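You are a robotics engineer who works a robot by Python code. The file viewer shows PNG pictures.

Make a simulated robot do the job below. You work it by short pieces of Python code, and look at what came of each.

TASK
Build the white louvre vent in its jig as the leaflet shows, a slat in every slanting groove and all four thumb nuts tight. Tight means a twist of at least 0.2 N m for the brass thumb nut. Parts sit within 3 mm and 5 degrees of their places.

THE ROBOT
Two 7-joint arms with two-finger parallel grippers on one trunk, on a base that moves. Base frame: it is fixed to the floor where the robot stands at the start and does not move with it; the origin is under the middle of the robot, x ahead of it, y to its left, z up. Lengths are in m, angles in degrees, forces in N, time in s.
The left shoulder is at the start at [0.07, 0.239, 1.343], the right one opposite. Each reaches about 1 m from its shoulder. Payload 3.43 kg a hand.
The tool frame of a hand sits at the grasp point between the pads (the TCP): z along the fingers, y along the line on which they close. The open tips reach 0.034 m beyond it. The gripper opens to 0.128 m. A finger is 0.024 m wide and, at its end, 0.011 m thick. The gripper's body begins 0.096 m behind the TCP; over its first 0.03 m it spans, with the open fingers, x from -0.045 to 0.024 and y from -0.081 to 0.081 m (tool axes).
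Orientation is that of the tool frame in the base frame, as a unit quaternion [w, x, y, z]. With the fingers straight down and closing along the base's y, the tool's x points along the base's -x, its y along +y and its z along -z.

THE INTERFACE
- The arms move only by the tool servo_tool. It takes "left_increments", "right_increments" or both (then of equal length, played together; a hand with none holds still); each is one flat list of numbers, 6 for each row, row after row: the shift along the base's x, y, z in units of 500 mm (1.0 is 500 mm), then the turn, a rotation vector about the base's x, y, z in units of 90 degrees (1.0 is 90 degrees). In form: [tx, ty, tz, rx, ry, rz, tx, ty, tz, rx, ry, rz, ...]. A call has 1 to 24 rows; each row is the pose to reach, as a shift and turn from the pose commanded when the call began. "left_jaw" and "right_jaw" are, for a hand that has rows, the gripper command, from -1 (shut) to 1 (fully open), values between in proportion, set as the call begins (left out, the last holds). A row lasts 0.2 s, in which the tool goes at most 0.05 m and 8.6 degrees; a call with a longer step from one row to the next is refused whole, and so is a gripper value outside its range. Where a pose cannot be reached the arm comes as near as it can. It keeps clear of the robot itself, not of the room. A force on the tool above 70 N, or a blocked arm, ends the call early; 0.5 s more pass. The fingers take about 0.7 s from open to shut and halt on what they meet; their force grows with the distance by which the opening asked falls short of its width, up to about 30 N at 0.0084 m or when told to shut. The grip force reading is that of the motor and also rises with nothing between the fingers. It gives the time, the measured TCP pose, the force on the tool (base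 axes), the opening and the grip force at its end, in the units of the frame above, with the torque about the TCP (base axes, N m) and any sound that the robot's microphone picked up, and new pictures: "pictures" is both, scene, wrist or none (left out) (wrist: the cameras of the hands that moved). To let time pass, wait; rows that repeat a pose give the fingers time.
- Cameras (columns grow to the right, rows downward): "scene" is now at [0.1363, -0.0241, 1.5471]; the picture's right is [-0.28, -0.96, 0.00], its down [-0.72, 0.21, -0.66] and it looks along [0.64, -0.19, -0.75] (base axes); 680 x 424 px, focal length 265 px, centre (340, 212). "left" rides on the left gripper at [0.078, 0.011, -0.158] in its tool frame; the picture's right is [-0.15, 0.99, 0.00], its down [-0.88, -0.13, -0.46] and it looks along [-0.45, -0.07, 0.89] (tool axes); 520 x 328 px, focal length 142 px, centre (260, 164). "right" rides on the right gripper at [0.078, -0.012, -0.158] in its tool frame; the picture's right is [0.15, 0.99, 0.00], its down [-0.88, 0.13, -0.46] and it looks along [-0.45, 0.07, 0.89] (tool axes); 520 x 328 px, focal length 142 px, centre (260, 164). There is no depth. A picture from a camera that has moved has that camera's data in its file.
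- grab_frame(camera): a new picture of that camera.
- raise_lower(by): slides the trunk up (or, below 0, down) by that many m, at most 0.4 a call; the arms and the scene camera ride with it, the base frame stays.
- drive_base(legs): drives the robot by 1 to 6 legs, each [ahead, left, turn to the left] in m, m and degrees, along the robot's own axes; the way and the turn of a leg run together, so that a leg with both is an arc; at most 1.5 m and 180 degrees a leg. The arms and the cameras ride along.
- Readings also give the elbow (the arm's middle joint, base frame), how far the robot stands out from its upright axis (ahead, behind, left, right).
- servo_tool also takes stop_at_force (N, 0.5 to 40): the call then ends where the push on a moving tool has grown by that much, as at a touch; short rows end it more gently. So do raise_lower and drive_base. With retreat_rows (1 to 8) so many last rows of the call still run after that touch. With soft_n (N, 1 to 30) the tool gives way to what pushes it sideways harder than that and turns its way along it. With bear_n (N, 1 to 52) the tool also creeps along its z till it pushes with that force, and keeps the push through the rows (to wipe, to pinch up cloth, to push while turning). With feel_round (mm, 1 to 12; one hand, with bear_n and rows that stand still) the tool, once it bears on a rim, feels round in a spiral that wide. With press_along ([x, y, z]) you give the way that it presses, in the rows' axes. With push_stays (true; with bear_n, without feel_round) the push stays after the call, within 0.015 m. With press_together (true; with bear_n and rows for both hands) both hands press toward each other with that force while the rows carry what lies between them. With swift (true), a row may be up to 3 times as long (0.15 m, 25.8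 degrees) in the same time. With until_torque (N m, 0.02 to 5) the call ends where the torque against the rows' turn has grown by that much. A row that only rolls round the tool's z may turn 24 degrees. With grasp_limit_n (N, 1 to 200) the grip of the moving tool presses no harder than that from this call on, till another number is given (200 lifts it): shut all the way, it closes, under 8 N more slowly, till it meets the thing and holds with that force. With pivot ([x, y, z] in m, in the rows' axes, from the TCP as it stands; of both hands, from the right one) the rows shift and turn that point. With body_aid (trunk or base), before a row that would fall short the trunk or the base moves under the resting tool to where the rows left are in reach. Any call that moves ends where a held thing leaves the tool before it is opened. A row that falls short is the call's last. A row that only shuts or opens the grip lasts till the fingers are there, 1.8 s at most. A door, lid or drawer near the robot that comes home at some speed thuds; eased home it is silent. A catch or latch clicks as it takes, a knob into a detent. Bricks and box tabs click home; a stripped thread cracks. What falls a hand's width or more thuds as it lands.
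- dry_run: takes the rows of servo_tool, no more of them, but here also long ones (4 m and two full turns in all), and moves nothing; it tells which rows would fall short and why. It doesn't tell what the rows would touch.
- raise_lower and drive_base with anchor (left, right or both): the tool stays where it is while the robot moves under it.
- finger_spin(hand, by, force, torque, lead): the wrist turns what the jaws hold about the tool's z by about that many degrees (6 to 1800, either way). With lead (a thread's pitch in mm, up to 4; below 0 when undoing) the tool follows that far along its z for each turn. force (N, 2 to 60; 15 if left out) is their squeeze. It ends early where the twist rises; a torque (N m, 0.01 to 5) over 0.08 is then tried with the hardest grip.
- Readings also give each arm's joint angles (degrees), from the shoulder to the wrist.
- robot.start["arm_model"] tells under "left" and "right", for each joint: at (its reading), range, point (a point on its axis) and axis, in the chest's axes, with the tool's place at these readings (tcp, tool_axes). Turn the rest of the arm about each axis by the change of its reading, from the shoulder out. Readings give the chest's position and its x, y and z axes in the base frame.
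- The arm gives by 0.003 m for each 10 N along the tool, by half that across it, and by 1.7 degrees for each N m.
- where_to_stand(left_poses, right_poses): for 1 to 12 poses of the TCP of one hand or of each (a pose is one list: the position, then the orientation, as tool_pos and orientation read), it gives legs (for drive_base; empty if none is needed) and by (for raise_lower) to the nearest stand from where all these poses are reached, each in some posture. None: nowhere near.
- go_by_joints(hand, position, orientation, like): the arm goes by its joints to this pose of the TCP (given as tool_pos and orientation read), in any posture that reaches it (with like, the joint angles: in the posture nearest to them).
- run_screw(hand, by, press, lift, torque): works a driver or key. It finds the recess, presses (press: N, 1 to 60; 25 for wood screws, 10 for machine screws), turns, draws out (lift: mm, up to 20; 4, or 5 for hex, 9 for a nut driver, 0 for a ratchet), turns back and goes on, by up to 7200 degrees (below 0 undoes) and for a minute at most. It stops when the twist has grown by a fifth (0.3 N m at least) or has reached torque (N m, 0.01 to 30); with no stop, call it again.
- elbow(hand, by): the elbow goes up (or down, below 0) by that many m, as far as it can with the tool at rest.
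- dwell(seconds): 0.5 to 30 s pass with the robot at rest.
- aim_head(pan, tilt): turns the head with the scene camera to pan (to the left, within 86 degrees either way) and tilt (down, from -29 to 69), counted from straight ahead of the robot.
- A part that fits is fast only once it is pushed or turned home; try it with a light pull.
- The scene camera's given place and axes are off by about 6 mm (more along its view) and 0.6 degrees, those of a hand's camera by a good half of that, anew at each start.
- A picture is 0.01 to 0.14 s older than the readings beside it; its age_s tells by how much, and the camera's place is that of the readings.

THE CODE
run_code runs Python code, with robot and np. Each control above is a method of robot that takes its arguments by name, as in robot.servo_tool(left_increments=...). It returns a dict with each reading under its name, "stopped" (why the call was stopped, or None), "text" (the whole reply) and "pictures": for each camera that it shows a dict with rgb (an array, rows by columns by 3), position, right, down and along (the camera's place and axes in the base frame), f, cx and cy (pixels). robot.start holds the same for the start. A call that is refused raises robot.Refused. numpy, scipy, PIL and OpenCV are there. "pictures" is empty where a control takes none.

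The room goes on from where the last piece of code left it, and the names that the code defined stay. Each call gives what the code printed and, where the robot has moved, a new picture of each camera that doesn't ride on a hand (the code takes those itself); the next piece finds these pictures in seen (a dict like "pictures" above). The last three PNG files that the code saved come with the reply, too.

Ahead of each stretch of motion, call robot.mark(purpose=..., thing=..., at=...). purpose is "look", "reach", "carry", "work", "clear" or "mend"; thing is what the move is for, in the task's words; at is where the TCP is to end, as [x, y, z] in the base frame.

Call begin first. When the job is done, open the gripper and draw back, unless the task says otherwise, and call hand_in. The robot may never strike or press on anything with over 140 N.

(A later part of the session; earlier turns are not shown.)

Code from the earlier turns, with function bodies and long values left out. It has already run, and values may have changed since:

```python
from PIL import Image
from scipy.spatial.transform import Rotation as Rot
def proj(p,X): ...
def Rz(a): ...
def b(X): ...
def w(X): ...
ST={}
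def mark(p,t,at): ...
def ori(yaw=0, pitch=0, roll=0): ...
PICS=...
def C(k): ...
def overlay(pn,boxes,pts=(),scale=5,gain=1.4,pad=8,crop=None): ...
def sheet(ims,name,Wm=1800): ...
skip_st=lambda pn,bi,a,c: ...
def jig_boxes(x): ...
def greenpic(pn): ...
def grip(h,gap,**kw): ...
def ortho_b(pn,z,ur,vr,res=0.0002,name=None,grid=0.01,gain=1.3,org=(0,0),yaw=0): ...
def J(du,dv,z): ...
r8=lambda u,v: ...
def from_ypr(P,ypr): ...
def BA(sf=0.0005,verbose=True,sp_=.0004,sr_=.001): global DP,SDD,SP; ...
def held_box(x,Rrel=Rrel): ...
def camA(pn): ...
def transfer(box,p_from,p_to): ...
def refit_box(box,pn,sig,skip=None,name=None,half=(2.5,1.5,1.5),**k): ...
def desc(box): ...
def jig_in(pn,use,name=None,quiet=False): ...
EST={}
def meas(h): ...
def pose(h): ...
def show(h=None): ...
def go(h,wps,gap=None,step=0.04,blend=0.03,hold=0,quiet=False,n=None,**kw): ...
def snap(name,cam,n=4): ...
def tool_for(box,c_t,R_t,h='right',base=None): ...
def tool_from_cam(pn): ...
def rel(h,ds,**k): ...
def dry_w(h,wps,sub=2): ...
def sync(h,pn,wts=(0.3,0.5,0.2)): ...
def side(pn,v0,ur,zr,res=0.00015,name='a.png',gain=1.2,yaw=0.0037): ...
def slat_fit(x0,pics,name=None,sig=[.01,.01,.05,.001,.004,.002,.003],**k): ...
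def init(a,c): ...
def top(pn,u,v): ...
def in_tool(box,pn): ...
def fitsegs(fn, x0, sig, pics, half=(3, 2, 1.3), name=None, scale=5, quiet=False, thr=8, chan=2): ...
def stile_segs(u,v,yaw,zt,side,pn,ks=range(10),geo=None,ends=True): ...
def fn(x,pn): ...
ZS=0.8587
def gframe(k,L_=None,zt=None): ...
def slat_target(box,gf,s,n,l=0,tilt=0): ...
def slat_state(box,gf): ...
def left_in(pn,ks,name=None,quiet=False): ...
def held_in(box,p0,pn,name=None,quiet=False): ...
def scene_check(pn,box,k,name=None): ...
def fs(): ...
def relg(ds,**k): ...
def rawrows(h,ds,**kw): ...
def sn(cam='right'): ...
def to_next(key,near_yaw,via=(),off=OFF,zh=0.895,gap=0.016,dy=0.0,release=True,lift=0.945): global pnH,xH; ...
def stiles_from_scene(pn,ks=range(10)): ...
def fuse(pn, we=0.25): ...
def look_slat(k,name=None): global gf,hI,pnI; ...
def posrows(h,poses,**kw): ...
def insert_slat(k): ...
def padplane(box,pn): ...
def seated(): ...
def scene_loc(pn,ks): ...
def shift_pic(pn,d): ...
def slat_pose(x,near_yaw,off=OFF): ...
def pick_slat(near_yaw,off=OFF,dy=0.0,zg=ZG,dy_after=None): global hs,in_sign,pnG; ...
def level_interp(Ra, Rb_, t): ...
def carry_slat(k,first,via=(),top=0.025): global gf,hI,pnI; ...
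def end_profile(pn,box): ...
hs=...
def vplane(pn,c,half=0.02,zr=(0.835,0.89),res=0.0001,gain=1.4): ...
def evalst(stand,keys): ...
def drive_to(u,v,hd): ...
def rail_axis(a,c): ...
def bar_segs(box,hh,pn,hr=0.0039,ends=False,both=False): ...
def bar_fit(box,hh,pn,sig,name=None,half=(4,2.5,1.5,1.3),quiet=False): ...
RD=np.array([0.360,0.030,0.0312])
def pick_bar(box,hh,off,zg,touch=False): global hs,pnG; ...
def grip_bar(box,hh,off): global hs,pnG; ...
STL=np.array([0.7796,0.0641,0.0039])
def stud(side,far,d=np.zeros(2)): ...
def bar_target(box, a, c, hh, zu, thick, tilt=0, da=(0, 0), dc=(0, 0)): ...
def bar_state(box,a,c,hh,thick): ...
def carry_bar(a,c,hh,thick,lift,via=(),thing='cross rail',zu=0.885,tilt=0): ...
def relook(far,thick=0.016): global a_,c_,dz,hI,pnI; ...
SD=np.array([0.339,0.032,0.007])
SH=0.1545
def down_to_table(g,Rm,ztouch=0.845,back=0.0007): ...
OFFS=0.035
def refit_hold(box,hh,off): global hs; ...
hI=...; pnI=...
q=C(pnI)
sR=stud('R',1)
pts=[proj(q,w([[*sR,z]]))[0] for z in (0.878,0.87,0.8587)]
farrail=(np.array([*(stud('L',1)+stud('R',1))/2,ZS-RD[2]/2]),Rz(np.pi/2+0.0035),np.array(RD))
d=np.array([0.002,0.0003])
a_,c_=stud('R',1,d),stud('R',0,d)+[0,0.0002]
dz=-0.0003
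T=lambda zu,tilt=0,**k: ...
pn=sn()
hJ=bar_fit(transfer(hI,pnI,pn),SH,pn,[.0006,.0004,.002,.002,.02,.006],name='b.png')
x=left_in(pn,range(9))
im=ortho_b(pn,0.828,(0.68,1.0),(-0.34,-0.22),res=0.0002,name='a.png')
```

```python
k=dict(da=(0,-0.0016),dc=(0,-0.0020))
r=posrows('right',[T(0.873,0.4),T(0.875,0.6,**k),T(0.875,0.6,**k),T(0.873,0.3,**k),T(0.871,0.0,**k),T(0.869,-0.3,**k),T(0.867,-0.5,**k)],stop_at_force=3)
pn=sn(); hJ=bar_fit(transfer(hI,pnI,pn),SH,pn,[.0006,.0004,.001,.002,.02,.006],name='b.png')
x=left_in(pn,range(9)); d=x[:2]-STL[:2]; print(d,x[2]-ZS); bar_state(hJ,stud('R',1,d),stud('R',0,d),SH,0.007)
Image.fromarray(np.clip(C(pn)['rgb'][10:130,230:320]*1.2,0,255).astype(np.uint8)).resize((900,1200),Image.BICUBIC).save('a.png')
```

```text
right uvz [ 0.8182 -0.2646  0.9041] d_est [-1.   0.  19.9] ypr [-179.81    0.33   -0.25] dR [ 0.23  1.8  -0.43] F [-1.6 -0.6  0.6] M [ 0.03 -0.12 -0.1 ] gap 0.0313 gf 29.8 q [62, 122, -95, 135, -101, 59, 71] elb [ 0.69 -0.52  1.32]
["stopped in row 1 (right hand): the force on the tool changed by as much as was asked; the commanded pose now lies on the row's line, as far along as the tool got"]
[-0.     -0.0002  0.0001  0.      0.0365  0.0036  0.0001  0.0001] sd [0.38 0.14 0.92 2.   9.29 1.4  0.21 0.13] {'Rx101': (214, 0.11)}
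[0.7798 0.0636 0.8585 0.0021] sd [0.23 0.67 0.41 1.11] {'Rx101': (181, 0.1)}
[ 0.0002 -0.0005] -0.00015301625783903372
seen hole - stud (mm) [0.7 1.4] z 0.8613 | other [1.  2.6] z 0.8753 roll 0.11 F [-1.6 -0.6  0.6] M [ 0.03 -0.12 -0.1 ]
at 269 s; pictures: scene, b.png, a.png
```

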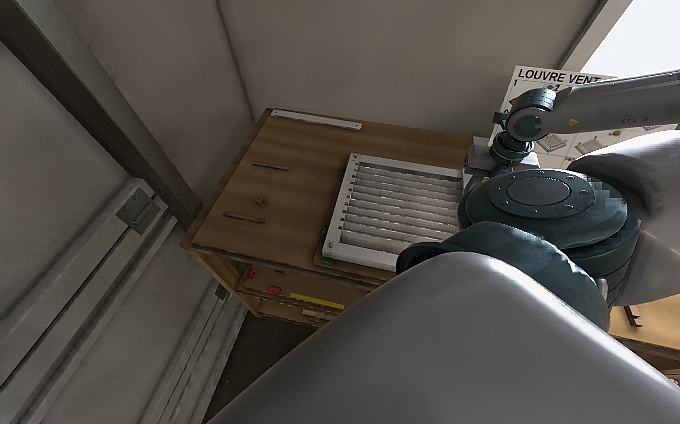

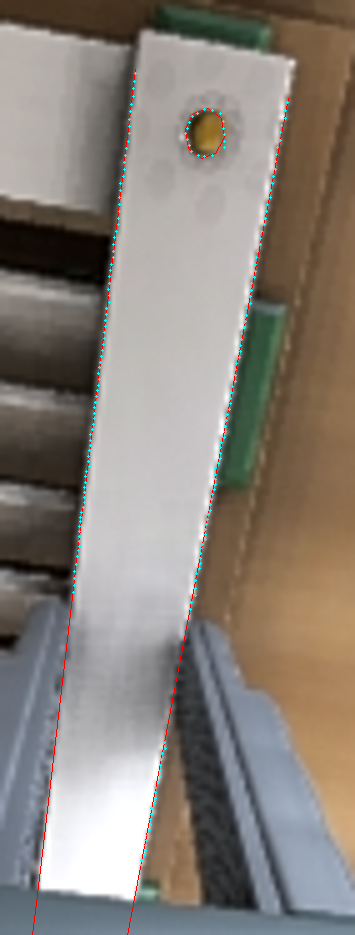

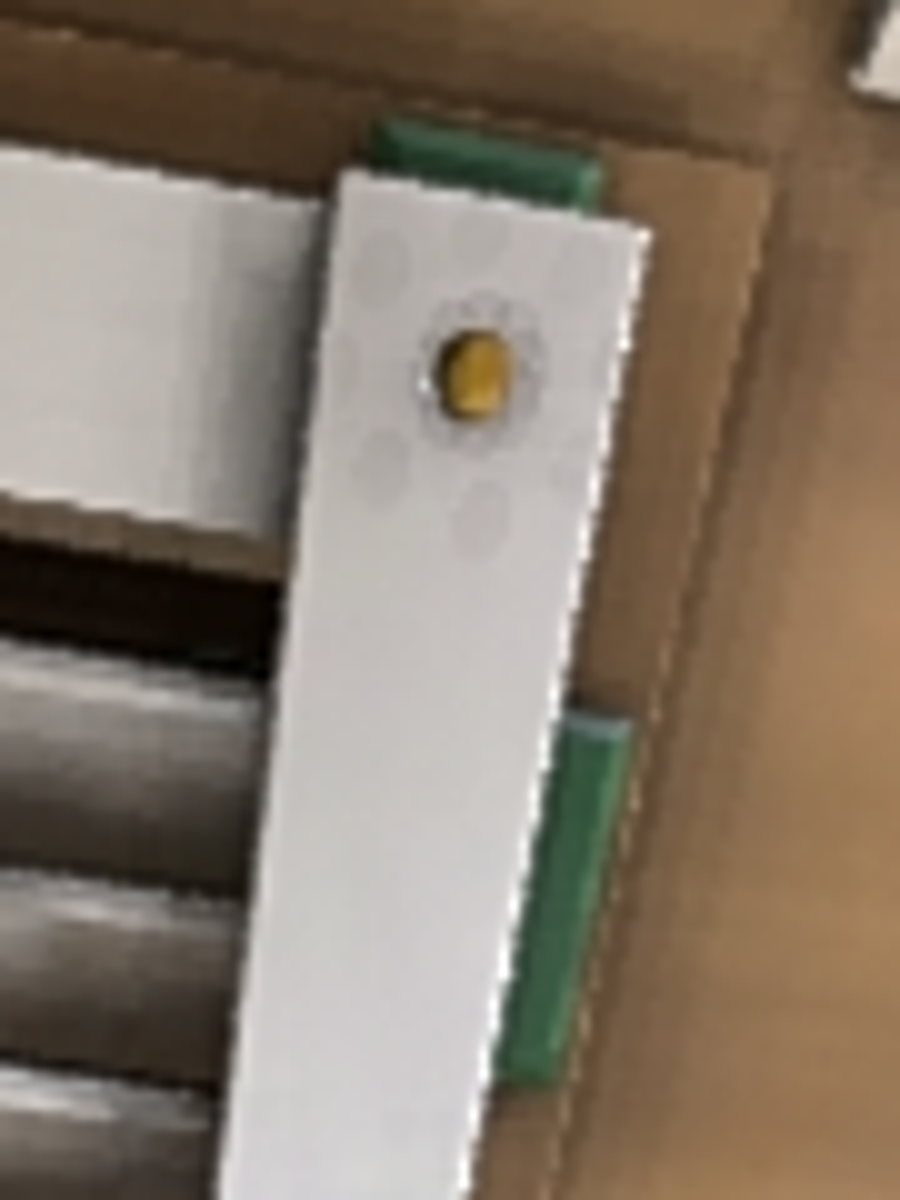

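```python
def rebase(pn_,h_):
    global hI,pnI
    hI=h_; pnI=pn_; EST['right']=tool_from_cam(pn_)
def TT(zu,tilt=0,hh=None,thick=0.007,**k):
    # tool pose for the held bar, from the hold seen in picture pnI (independent of the running estimate)
    keep=EST.get('right'); EST['right']=tool_from_cam(pnI); out=bar_target(hI,a_,c_,hh or SH,zu+dz,thick,tilt,**k); EST['right']=keep; return out
rebase(pn,hJ); a_,c_=stud('R',1,d),stud('R',0,d); dz=0
k=dict(da=(-0.0009,-0.0001),dc=(-0.0009,0.0008))
ps=[TT(0.865,2.4,**k),TT(0.869,2.0,**k),TT(0.871,1.7,**k)]
print(np.round(b(pose('right')[0]),4),[np.round(p[0],4) for p in ps])
mark('mend','cover strip',TT(0.8587)[0])
r=posrows('right',ps,stop_at_force=4)
def relook_strip(side,sig=(.0006,.0004,.001,.002,.01,.004)):
    global d
    pn=sn(); hJ=bar_fit(transfer(hI,pnI,pn),SH,pn,list(sig),name='b.png')
    x=left_in(pn,range(9)); d=x[:2]-STL[:2]; print(d,x[2]-ZS); bar_state(hJ,stud(side,1,d),stud(side,0,d),SH,0.007); print('yaw',np.arctan2(hJ[1][1,0],hJ[1][0,0]))
    Image.fromarray(np.clip(C(pn)['rgb'][10:130,230:320]*1.2,0,255).astype(np.uint8)).resize((900,1200),Image.BICUBIC).save('a.png'); return pn,hJ
pn,hJ=relook_strip('R')
```

```text
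[ 0.817  -0.2629  0.9037] [array([ 0.8152, -0.2645,  0.907 ]), array([ 0.815 , -0.2645,  0.9102]), array([ 0.8147, -0.2645,  0.9116])]
right uvz [ 0.8168 -0.265   0.9116] d_est [ 2.  -0.6  0. ] ypr [-179.35   -0.94   -0.29] dR [ 0.07 -0.37  0.42] F [ 0.4 -0.2 -0.3] M [-0.03 -0.03  0.04] gap 0.0313 gf 30.0 q [62, 123, -94, 137, -102, 60, 71] elb [ 0.69 -0.52  1.32]
[ 0.0001 -0.      0.0002  0.      0.0045  0.0003  0.0001 -0.0001] sd [0.35 0.14 0.89 2.   7.16 1.23 0.2  0.13] {'Rx102': (211, 0.1)}
[0.7804 0.0641 0.8583 0.0021] sd [0.18 0.58 0.37 1.05] {'Rx102': (197, 0.1)}
[ 0.0008 -0.    ] -0.0004044309602255769
seen hole - stud (mm) [0.7 1.2] z 0.8705 | other [ 0.8 -0.3] z 0.8797 roll 0.07 F [ 0.4 -0.2 -0.3] M [-0.03 -0.03  0.04]
yaw 0.008322997464857432
at 270 s; pictures: scene, b.png, a.png
```

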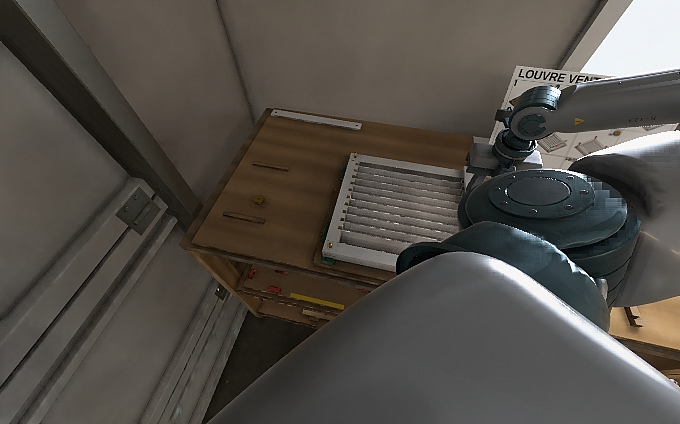

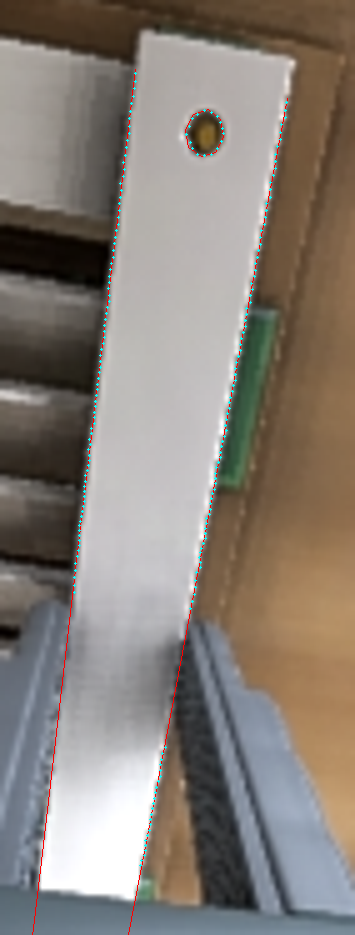

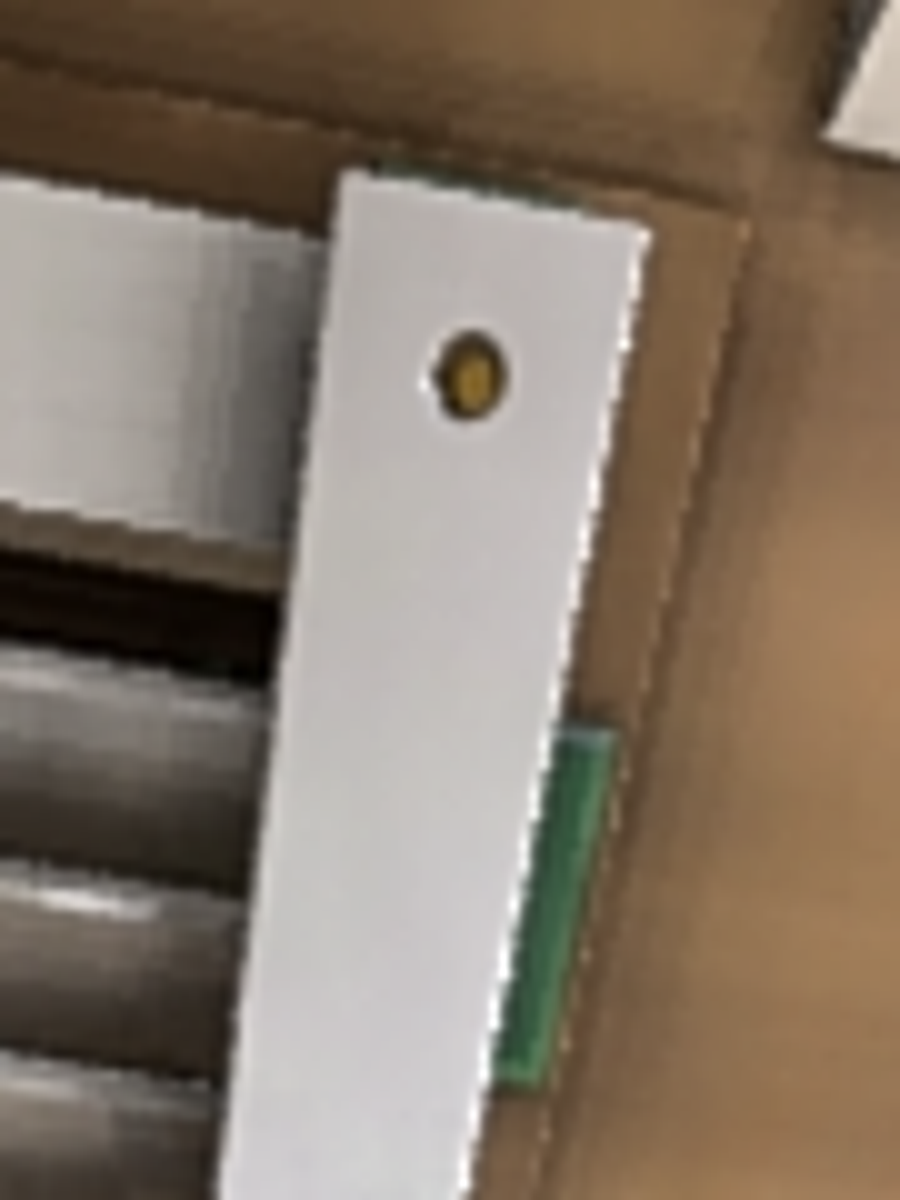

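```python
rebase(pn,hJ); a_,c_=stud('R',1,d)+[0.0002,0.0008],stud('R',0,d)+[0.0002,0.0004]; dz=0
ps=[TT(0.8705,1.5),TT(0.8705,1.1),TT(0.870,0.7),TT(0.870,0.3),TT(0.869,0)]
print(np.round(b(pose('right')[0]),4),[np.round(p[0],4) for p in ps])
r=posrows('right',ps,stop_at_force=2)
pn,hJ=relook_strip('R')
```

```text
[ 0.817  -0.2636  0.9109] [array([ 0.8163, -0.2635,  0.9105]), array([ 0.8161, -0.2635,  0.9097]), array([ 0.8158, -0.2635,  0.9083]), array([ 0.8155, -0.2635,  0.9075]), array([ 0.8153, -0.2635,  0.9059])]
right uvz [ 0.8144 -0.2643  0.9055] d_est [-1.  -0.8 -0.4] ypr [-179.82   -2.67   -0.42] dR [-0.05 -0.03 -0.24] F [ 0.  -0.2 -0.1] M [-0.02 -0.01  0.1 ] gap 0.0313 gf 29.9 q [62, 123, -96, 138, -106, 59, 74] elb [ 0.68 -0.53  1.33]
[ 0.0001  0.      0.0002  0.      0.0041 -0.0004  0.0002 -0.    ] sd [0.35 0.14 0.89 2.   7.15 1.23 0.2  0.13] {'Rx103': (212, 0.11)}
[0.7803 0.0639 0.8578 0.0013] sd [0.2  0.66 0.41 1.07] {'Rx103': (190, 0.12)}
[ 0.0007 -0.0002] -0.000867097654624116
seen hole - stud (mm) [-0.7  0.5] z 0.8685 | other [-0.7  1.5] z 0.8694 roll 0.02 F [ 0.  -0.2 -0.1] M [-0.02 -0.01  0.1 ]
yaw -0.0002580819238567404
at 272 s; pictures: scene, b.png, a.png
```

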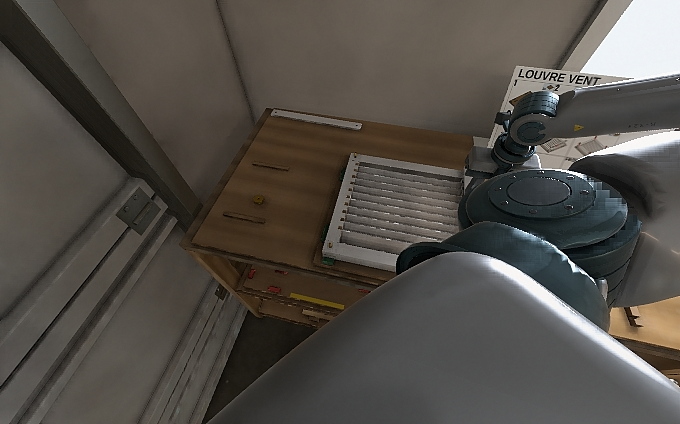

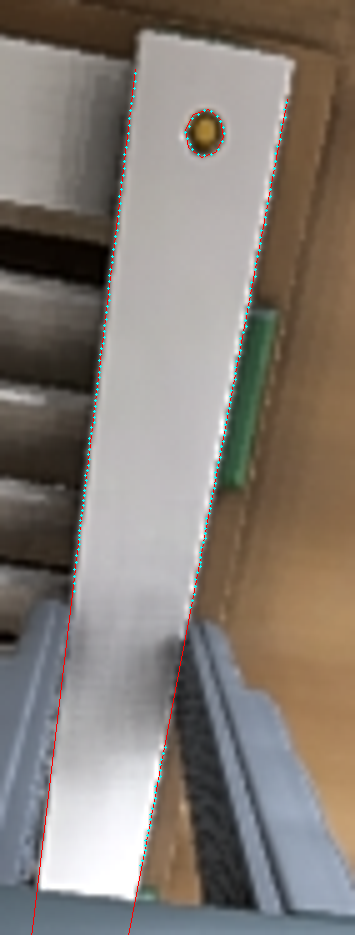

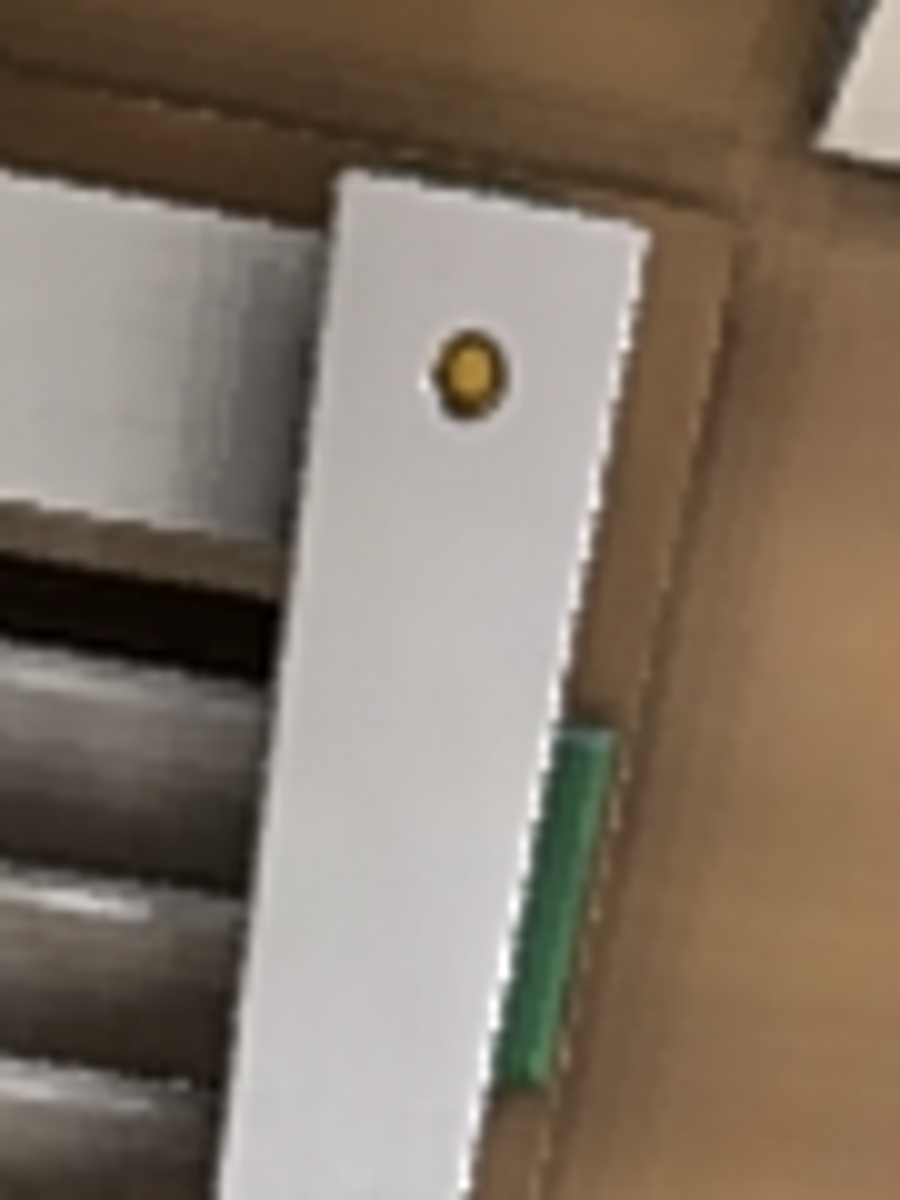

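```python
rebase(pn,hJ); a_,c_=stud('R',1,d)+[-0.0003,0.0004],stud('R',0,d)+[-0.0003,0.0006]; dz=-0.0004
mark('carry','cover strip',TT(0.8587)[0])
r=posrows('right',[TT(z) for z in (0.865,0.862,0.860,0.858,0.8565,0.855)],stop_at_force=6)
pn,hJ=relook_strip('R')
```

```text
right uvz [ 0.8161 -0.2651  0.8951] d_est [ 1.7 -1.   3.6] ypr [-179.82   -2.89   -0.29] dR [ 0.14 -0.06 -0.16] F [-0.4 -1.1  0.7] M [ 0.03 -0.05  0.03] gap 0.0313 gf 30.0 q [62, 122, -98, 137, -108, 57, 75] elb [ 0.69 -0.53  1.32]
["stopped in row 6 (right hand): the force on the tool changed by as much as was asked; the commanded pose now lies on the row's line, as far along as the tool got"]
[ 0.0003  0.      0.0003 -0.      0.0003  0.0005  0.0001  0.0003] sd [0.36 0.13 0.89 2.   7.12 1.22 0.2  0.14] {'Rx104': (214, 0.11)}
[0.779  0.063  0.859  0.0025] sd [0.25 0.68 0.4  1.15] {'Rx104': (170, 0.1)}
[-0.0006 -0.0011] 0.00033169554000433976
seen hole - stud (mm) [ 2.1 -0.9] z 0.8604 | other [2.1 0.1] z 0.8602 roll 0.05 F [-0.4 -1.1  0.7] M [ 0.03 -0.05  0.03]
yaw -9.676770576292154e-05
at 274 s; pictures: scene, b.png, a.png
```

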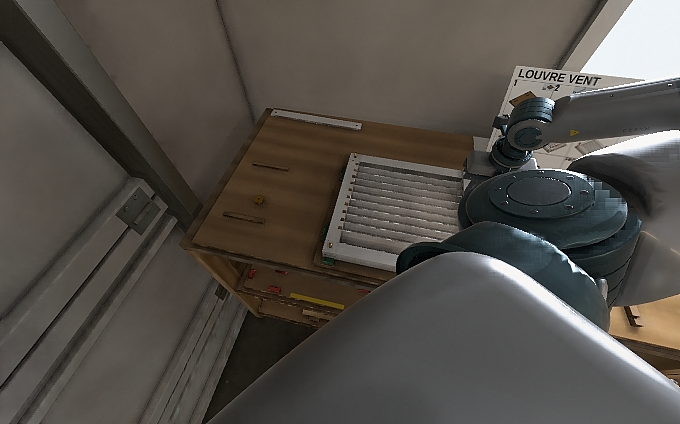

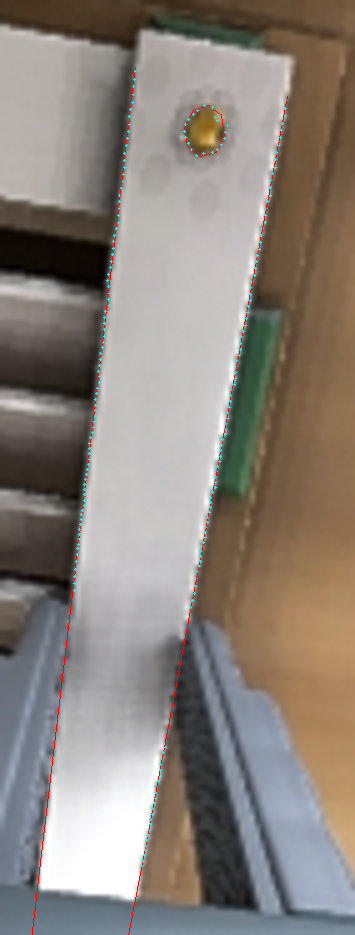

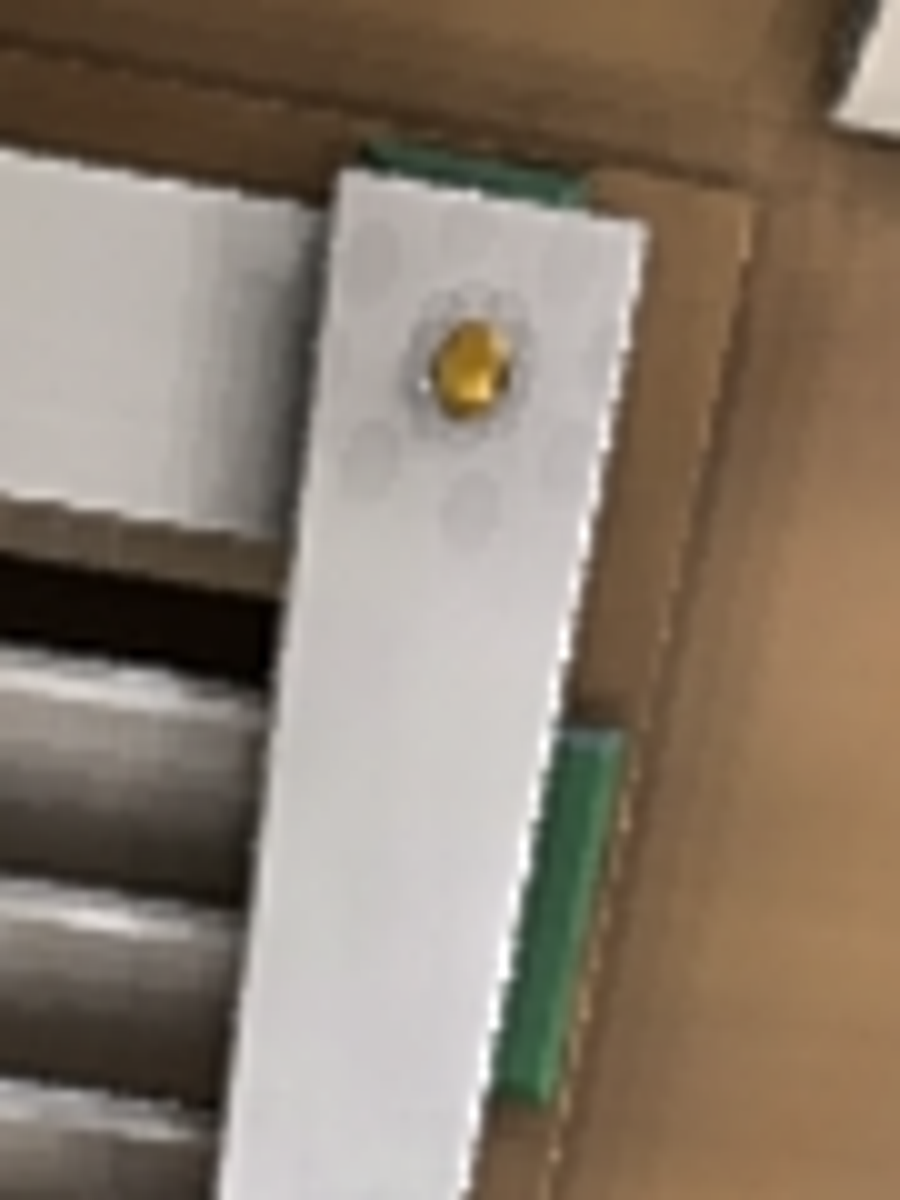

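```python
mark('clear','cover strip',[0.816,-0.265,0.93]); grip('right',0.04)
mid,dd,ang=rail_axis('sBl','sBr'); g=mid+OFFS*dd; print(mid,ang,g)
P,Rm=pose('right'); P=b(P); R1=ori(ang+180); A_=np.array([P[0],P[1],0.93]); B_=np.array([g[0]-0.004,g[1]-0.004,0.925])
wps=[(A_+(B_-A_)*t,level_interp(Rm,R1,min(1,t*1.05))) for t in (0,0.25,0.5,0.75,1)]+[([g[0],g[1],0.872],R1)]
t_=dry_w('right',wps); print(t_)
if 'every row' in t_:
    mark('reach','cover strip',[g[0],g[1],0.846]); go('right',wps,gap=0.05,step=0.045,blend=0.02)
    pnH=sn(); box0=(np.array([*mid,0.818-SD[2]/2]),Rz(np.radians(ang)),SD)
    bx=bar_fit(box0,SH,pnH,[.004,.004,.001,.0001,.0001,.02],name='b.png'); print(bx[0],np.degrees(np.arctan2(bx[1][1,0],bx[1][0,0])))
    Image.fromarray(np.clip(C(pnH)['rgb']*1.2,0,255).astype(np.uint8)).resize((1560,984),Image.BICUBIC).save('a.png')
```

```text
[1.1376 0.2509] -90.97024110196345 [1.1371 0.2159]
every row is in reach
right uvz [1.1376 0.214  0.8712] d_est [ 0.5 -1.9 -0.8] ypr [89.53  0.16 -0.01] dR [-0.01  0.16  0.5 ] F [ 0.1 -0.5 -0.3] M [-0.03  0.04  0.01] gap 0.0498 gf 0.1 q [76, 36, -73, 26, -103, 84, 134] elb [0.87 0.   1.15]
[-0.0006 -0.0001  0.      0.      0.     -0.008   0.0001 -0.0001] sd [0.28 0.1  0.95 0.1  0.1  0.83 0.17 0.14] {'Rx105': (265, 0.1)}
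[1.1376 0.2515 0.8145] -91.42725253731665
at 279 s; pictures: scene, b.png, a.png
```

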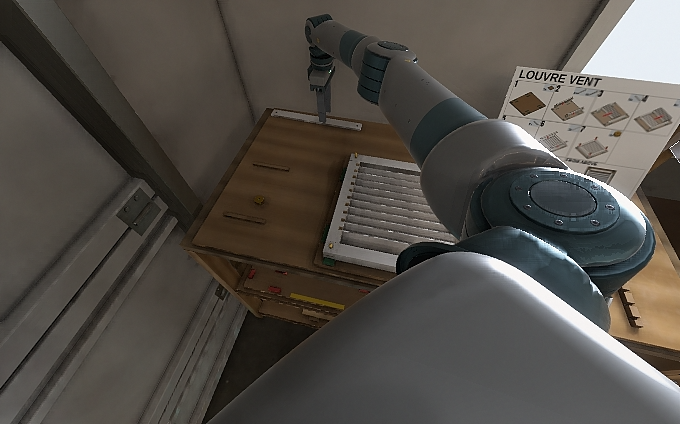

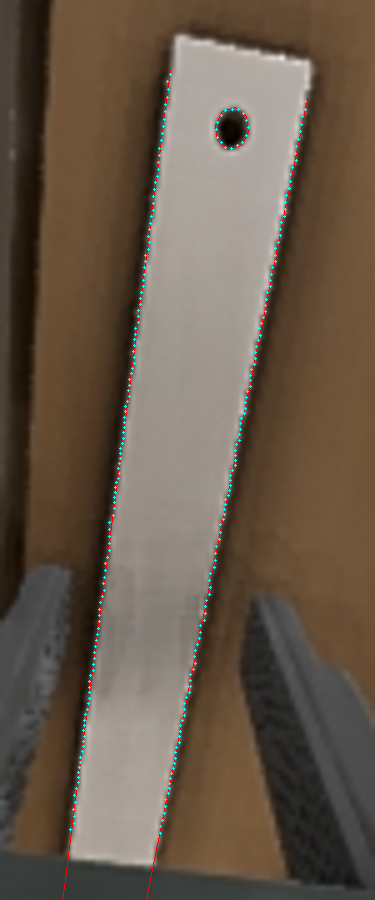

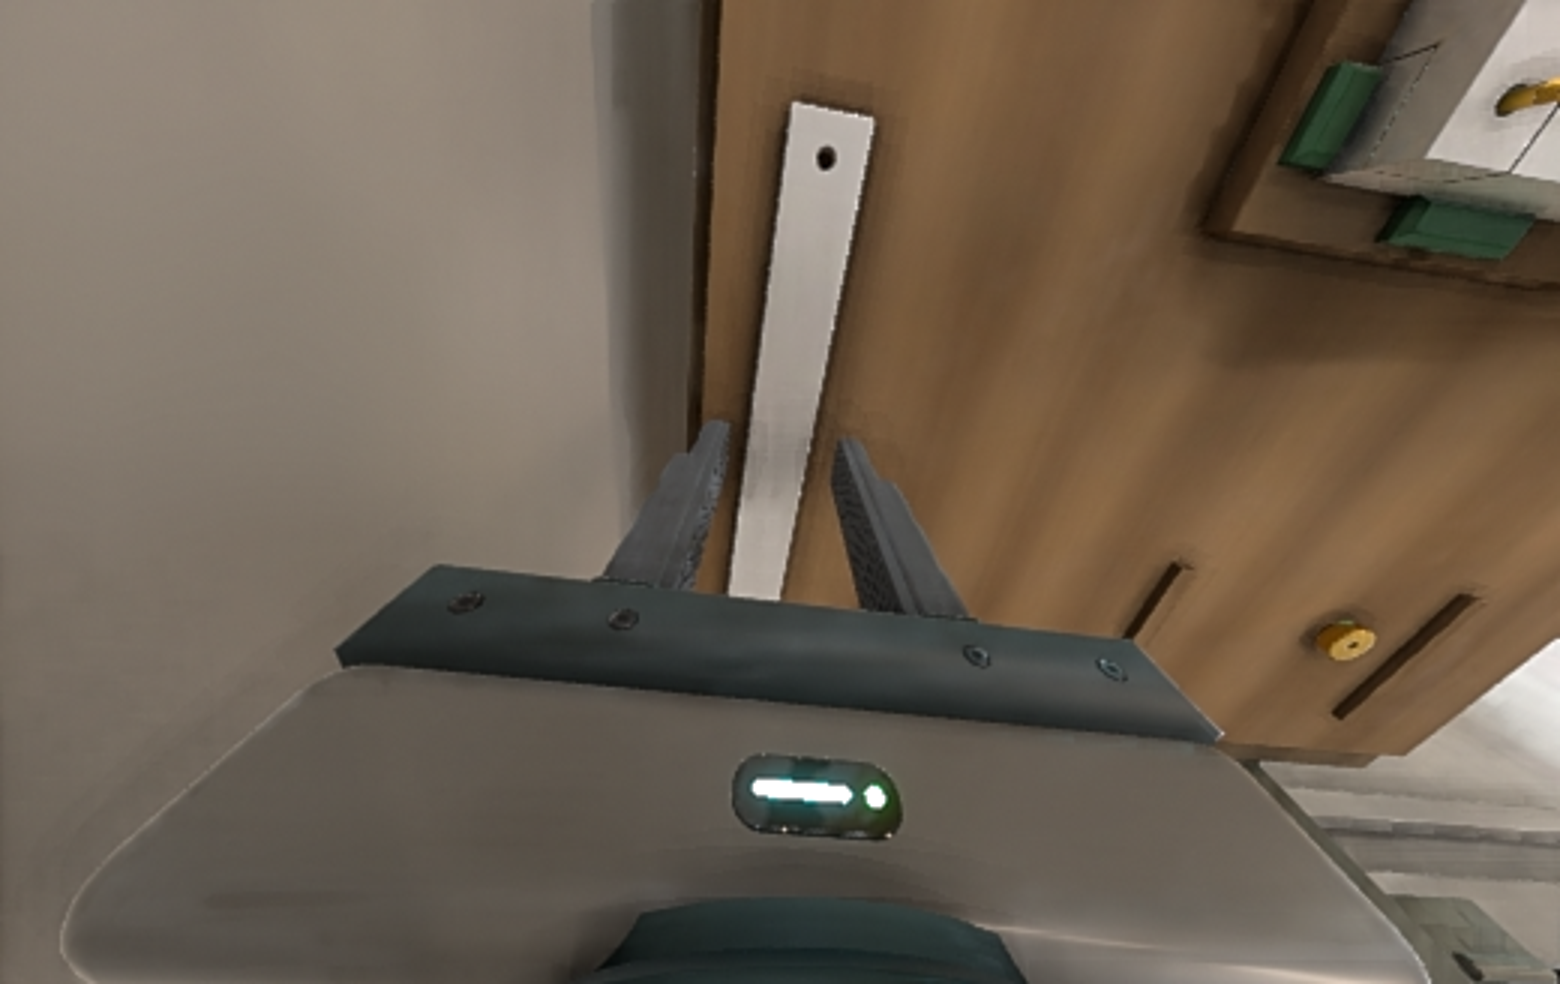

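```python
Rc=EST['right'][1]; Pm,Rmm=tool_from_cam(pnH); EST['right']=(Pm,Rot.from_rotvec(0.4*Rot.from_matrix(Rmm@Rc.T).as_rotvec()).as_matrix()@Rc)
xt=bx[1][:,0]; Rm=ori(np.degrees(np.arctan2(xt[1],xt[0]))+180); g=bx[0]+OFFS*xt+0.0004*b(Rm[:,1])
r=down_to_table(g,Rm,ztouch=0.8455,back=0.0005)
if 'touch' in r['text'] and abs(ST['right_tool_pos'][2]-0.847)<0.003:
    EST['right']=meas('right'); ok=grip_bar(bx,SH,OFFS); refit_hold(bx,SH,OFFS)
```

```text
right uvz [1.137  0.2157 0.8463] d_est [ 0.7 -0.8  3.3] ypr [88.63  0.08 -0.08] dR [-0.08  0.08  0.06] F [ 0.6 -0.4  1.2] M [ 0.02 -0.01  0.  ] gap 0.0498 gf 0.1 q [76, 32, -72, 17, -103, 81, 131] elb [0.86 0.03 1.15]
["stopped in row 10 (right hand): the force on the tool changed by as much as was asked; the commanded pose now lies on the row's line, as far along as the tool got"]
at 282 s; pictures: scene
```

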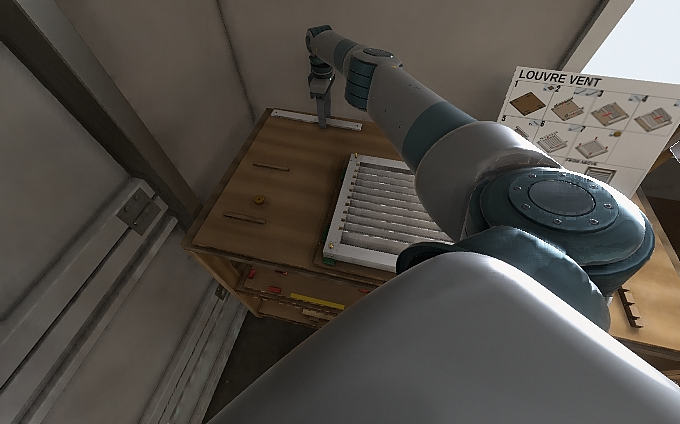

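```python
ok=grip_bar(bx,SH,OFFS); refit_hold(bx,SH,OFFS)
if 0.029<ST['right_finger_gap']<0.033:
    a_,c_=stud('L',1),stud('L',0); pt=bar_target(hs,a_,c_,SH,0.885,0.007,0.6); P,Rm=pose('right'); P=b(P)
    A_=np.array([P[0]-0.005,P[1]-0.002,0.936]); B_=np.array([pt[0][0],pt[0][1],0.936])
    wps=[(A_+(B_-A_)*t,level_interp(Rm,pt[1],f_)) for t,f_ in ((0,0),(0.25,0.18),(0.5,0.48),(0.75,0.78),(1,1))]+[pt]
    for p_,R_ in wps:
        xt=b(R_[:,0]); print(np.round(p_,3),'end',np.round(p_+0.135*xt,3),'other',np.round(p_-0.205*xt,3))
    print(dry_w('right',wps))
```

```text
right uvz [1.137  0.2158 0.8463] d_est [-0.   0.1  0. ] ypr [88.63  0.15 -0.17] dR [-0.08  0.08  0.  ] F [0.7 1.1 1. ] M [ 0.01 -0.01  0.  ] gap 0.031 gf 30.3 q [76, 32, -72, 17, -103, 81, 130] elb [0.86 0.03 1.14]
[ 0.0003  0.      0.      0.      0.     -0.0001  0.     -0.    ] sd [0.16 0.12 0.1  0.1  0.1  1.   0.09 0.11] {'Rx106': (216, 0.1)}
in tool [-0.0348 -0.0005  0.0316] [ 0.15 -0.17  0.01]
in tool [-0.0348 -0.0005  0.0316] [ 0.15 -0.17  0.01]
[1.132 0.215 0.936] end [1.129 0.08  0.936] other [1.137 0.42  0.935]
[1.053 0.177 0.936] end [1.088 0.047 0.936] other [0.999 0.375 0.936]
[0.973 0.139 0.936] end [1.065 0.04  0.936] other [0.835 0.29  0.936]
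[0.894 0.102 0.936] end [1.021 0.056 0.935] other [0.701 0.171 0.937]
[0.815 0.064 0.936] end [0.95  0.064 0.935] other [0.61  0.063 0.938]
[0.815 0.064 0.921] end [0.95  0.064 0.92 ] other [0.61  0.063 0.923]
every row is in reach
at 283 s; pictures: scene, c.png
```

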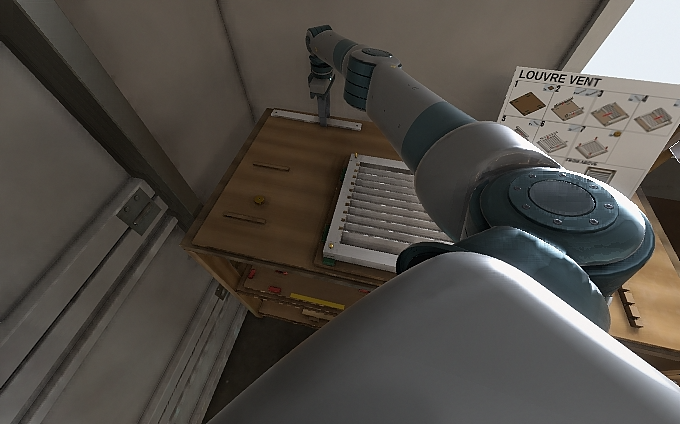

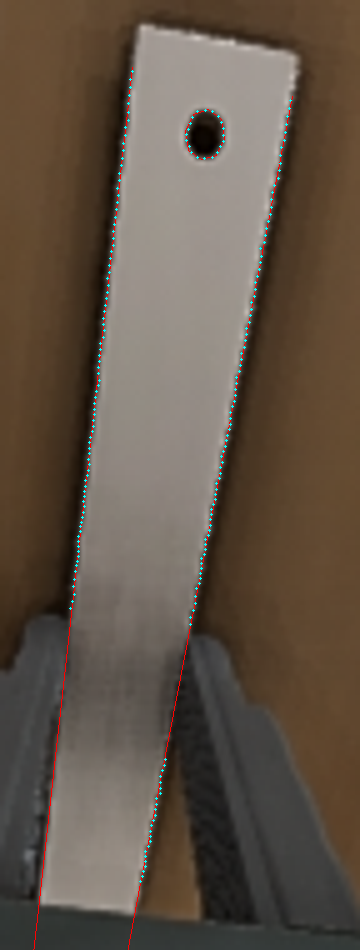

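```python
wps[-1]=bar_target(hs,a_,c_,SH,0.883,0.007,1.0)
mark('carry','cover strip',bar_target(hs,a_,c_,SH,0.8587,0.007)[0]); go('right',wps,blend=0.022,step=0.045)
pnI=sn(); hI=bar_fit(transfer(hs,pnG,pnI),SH,pnI,[.0006,.0004,.0004,.002,.006,.006],name='b.png')
bar_state(hI,stud('L',1),stud('L',0),SH,0.007); print('yaw',np.arctan2(hI[1][1,0],hI[1][0,0]))
Image.fromarray(np.clip(C(pnI)['rgb']*1.2,0,255).astype(np.uint8)).resize((1560,984),Image.BICUBIC).save('c.png')
q=C(pnI); pts=[proj(q,w([[*stud('L',1),z]]))[0] for z in (0.878,0.87,0.8587)]
sheet([overlay(pnI,[farrail],pts,scale=14,gain=1.2,crop=(230,10,320,100))],'a.png')
```

```text
right uvz [0.815  0.0633 0.9205] d_est [ 0.1 -0.5  0.3] ypr [-179.92    1.02   -0.17] dR [-0.02  0.2  -0.16] F [ 0.1 -0.6  0.5] M [ 0.02 -0.01 -0.02] gap 0.031 gf 30.1 q [67, 73, -75, 127, -99, 88, 109] elb [ 0.89 -0.26  1.17]
[-0.0001  0.      0.      0.      0.0013 -0.0002  0.0002  0.0001] sd [0.24 0.12 0.39 2.   5.17 1.14 0.15 0.12] {'Rx107': (214, 0.11)}
seen hole - stud (mm) [-0.4 -0.3] z 0.8827 | other [-0.3 -0.7] z 0.8893 roll 0.08 F [ 0.1 -0.6  0.5] M [ 0.02 -0.01 -0.02]
yaw 0.005120362057726048
at 288 s; pictures: scene, b.png, c.png, a.png
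```

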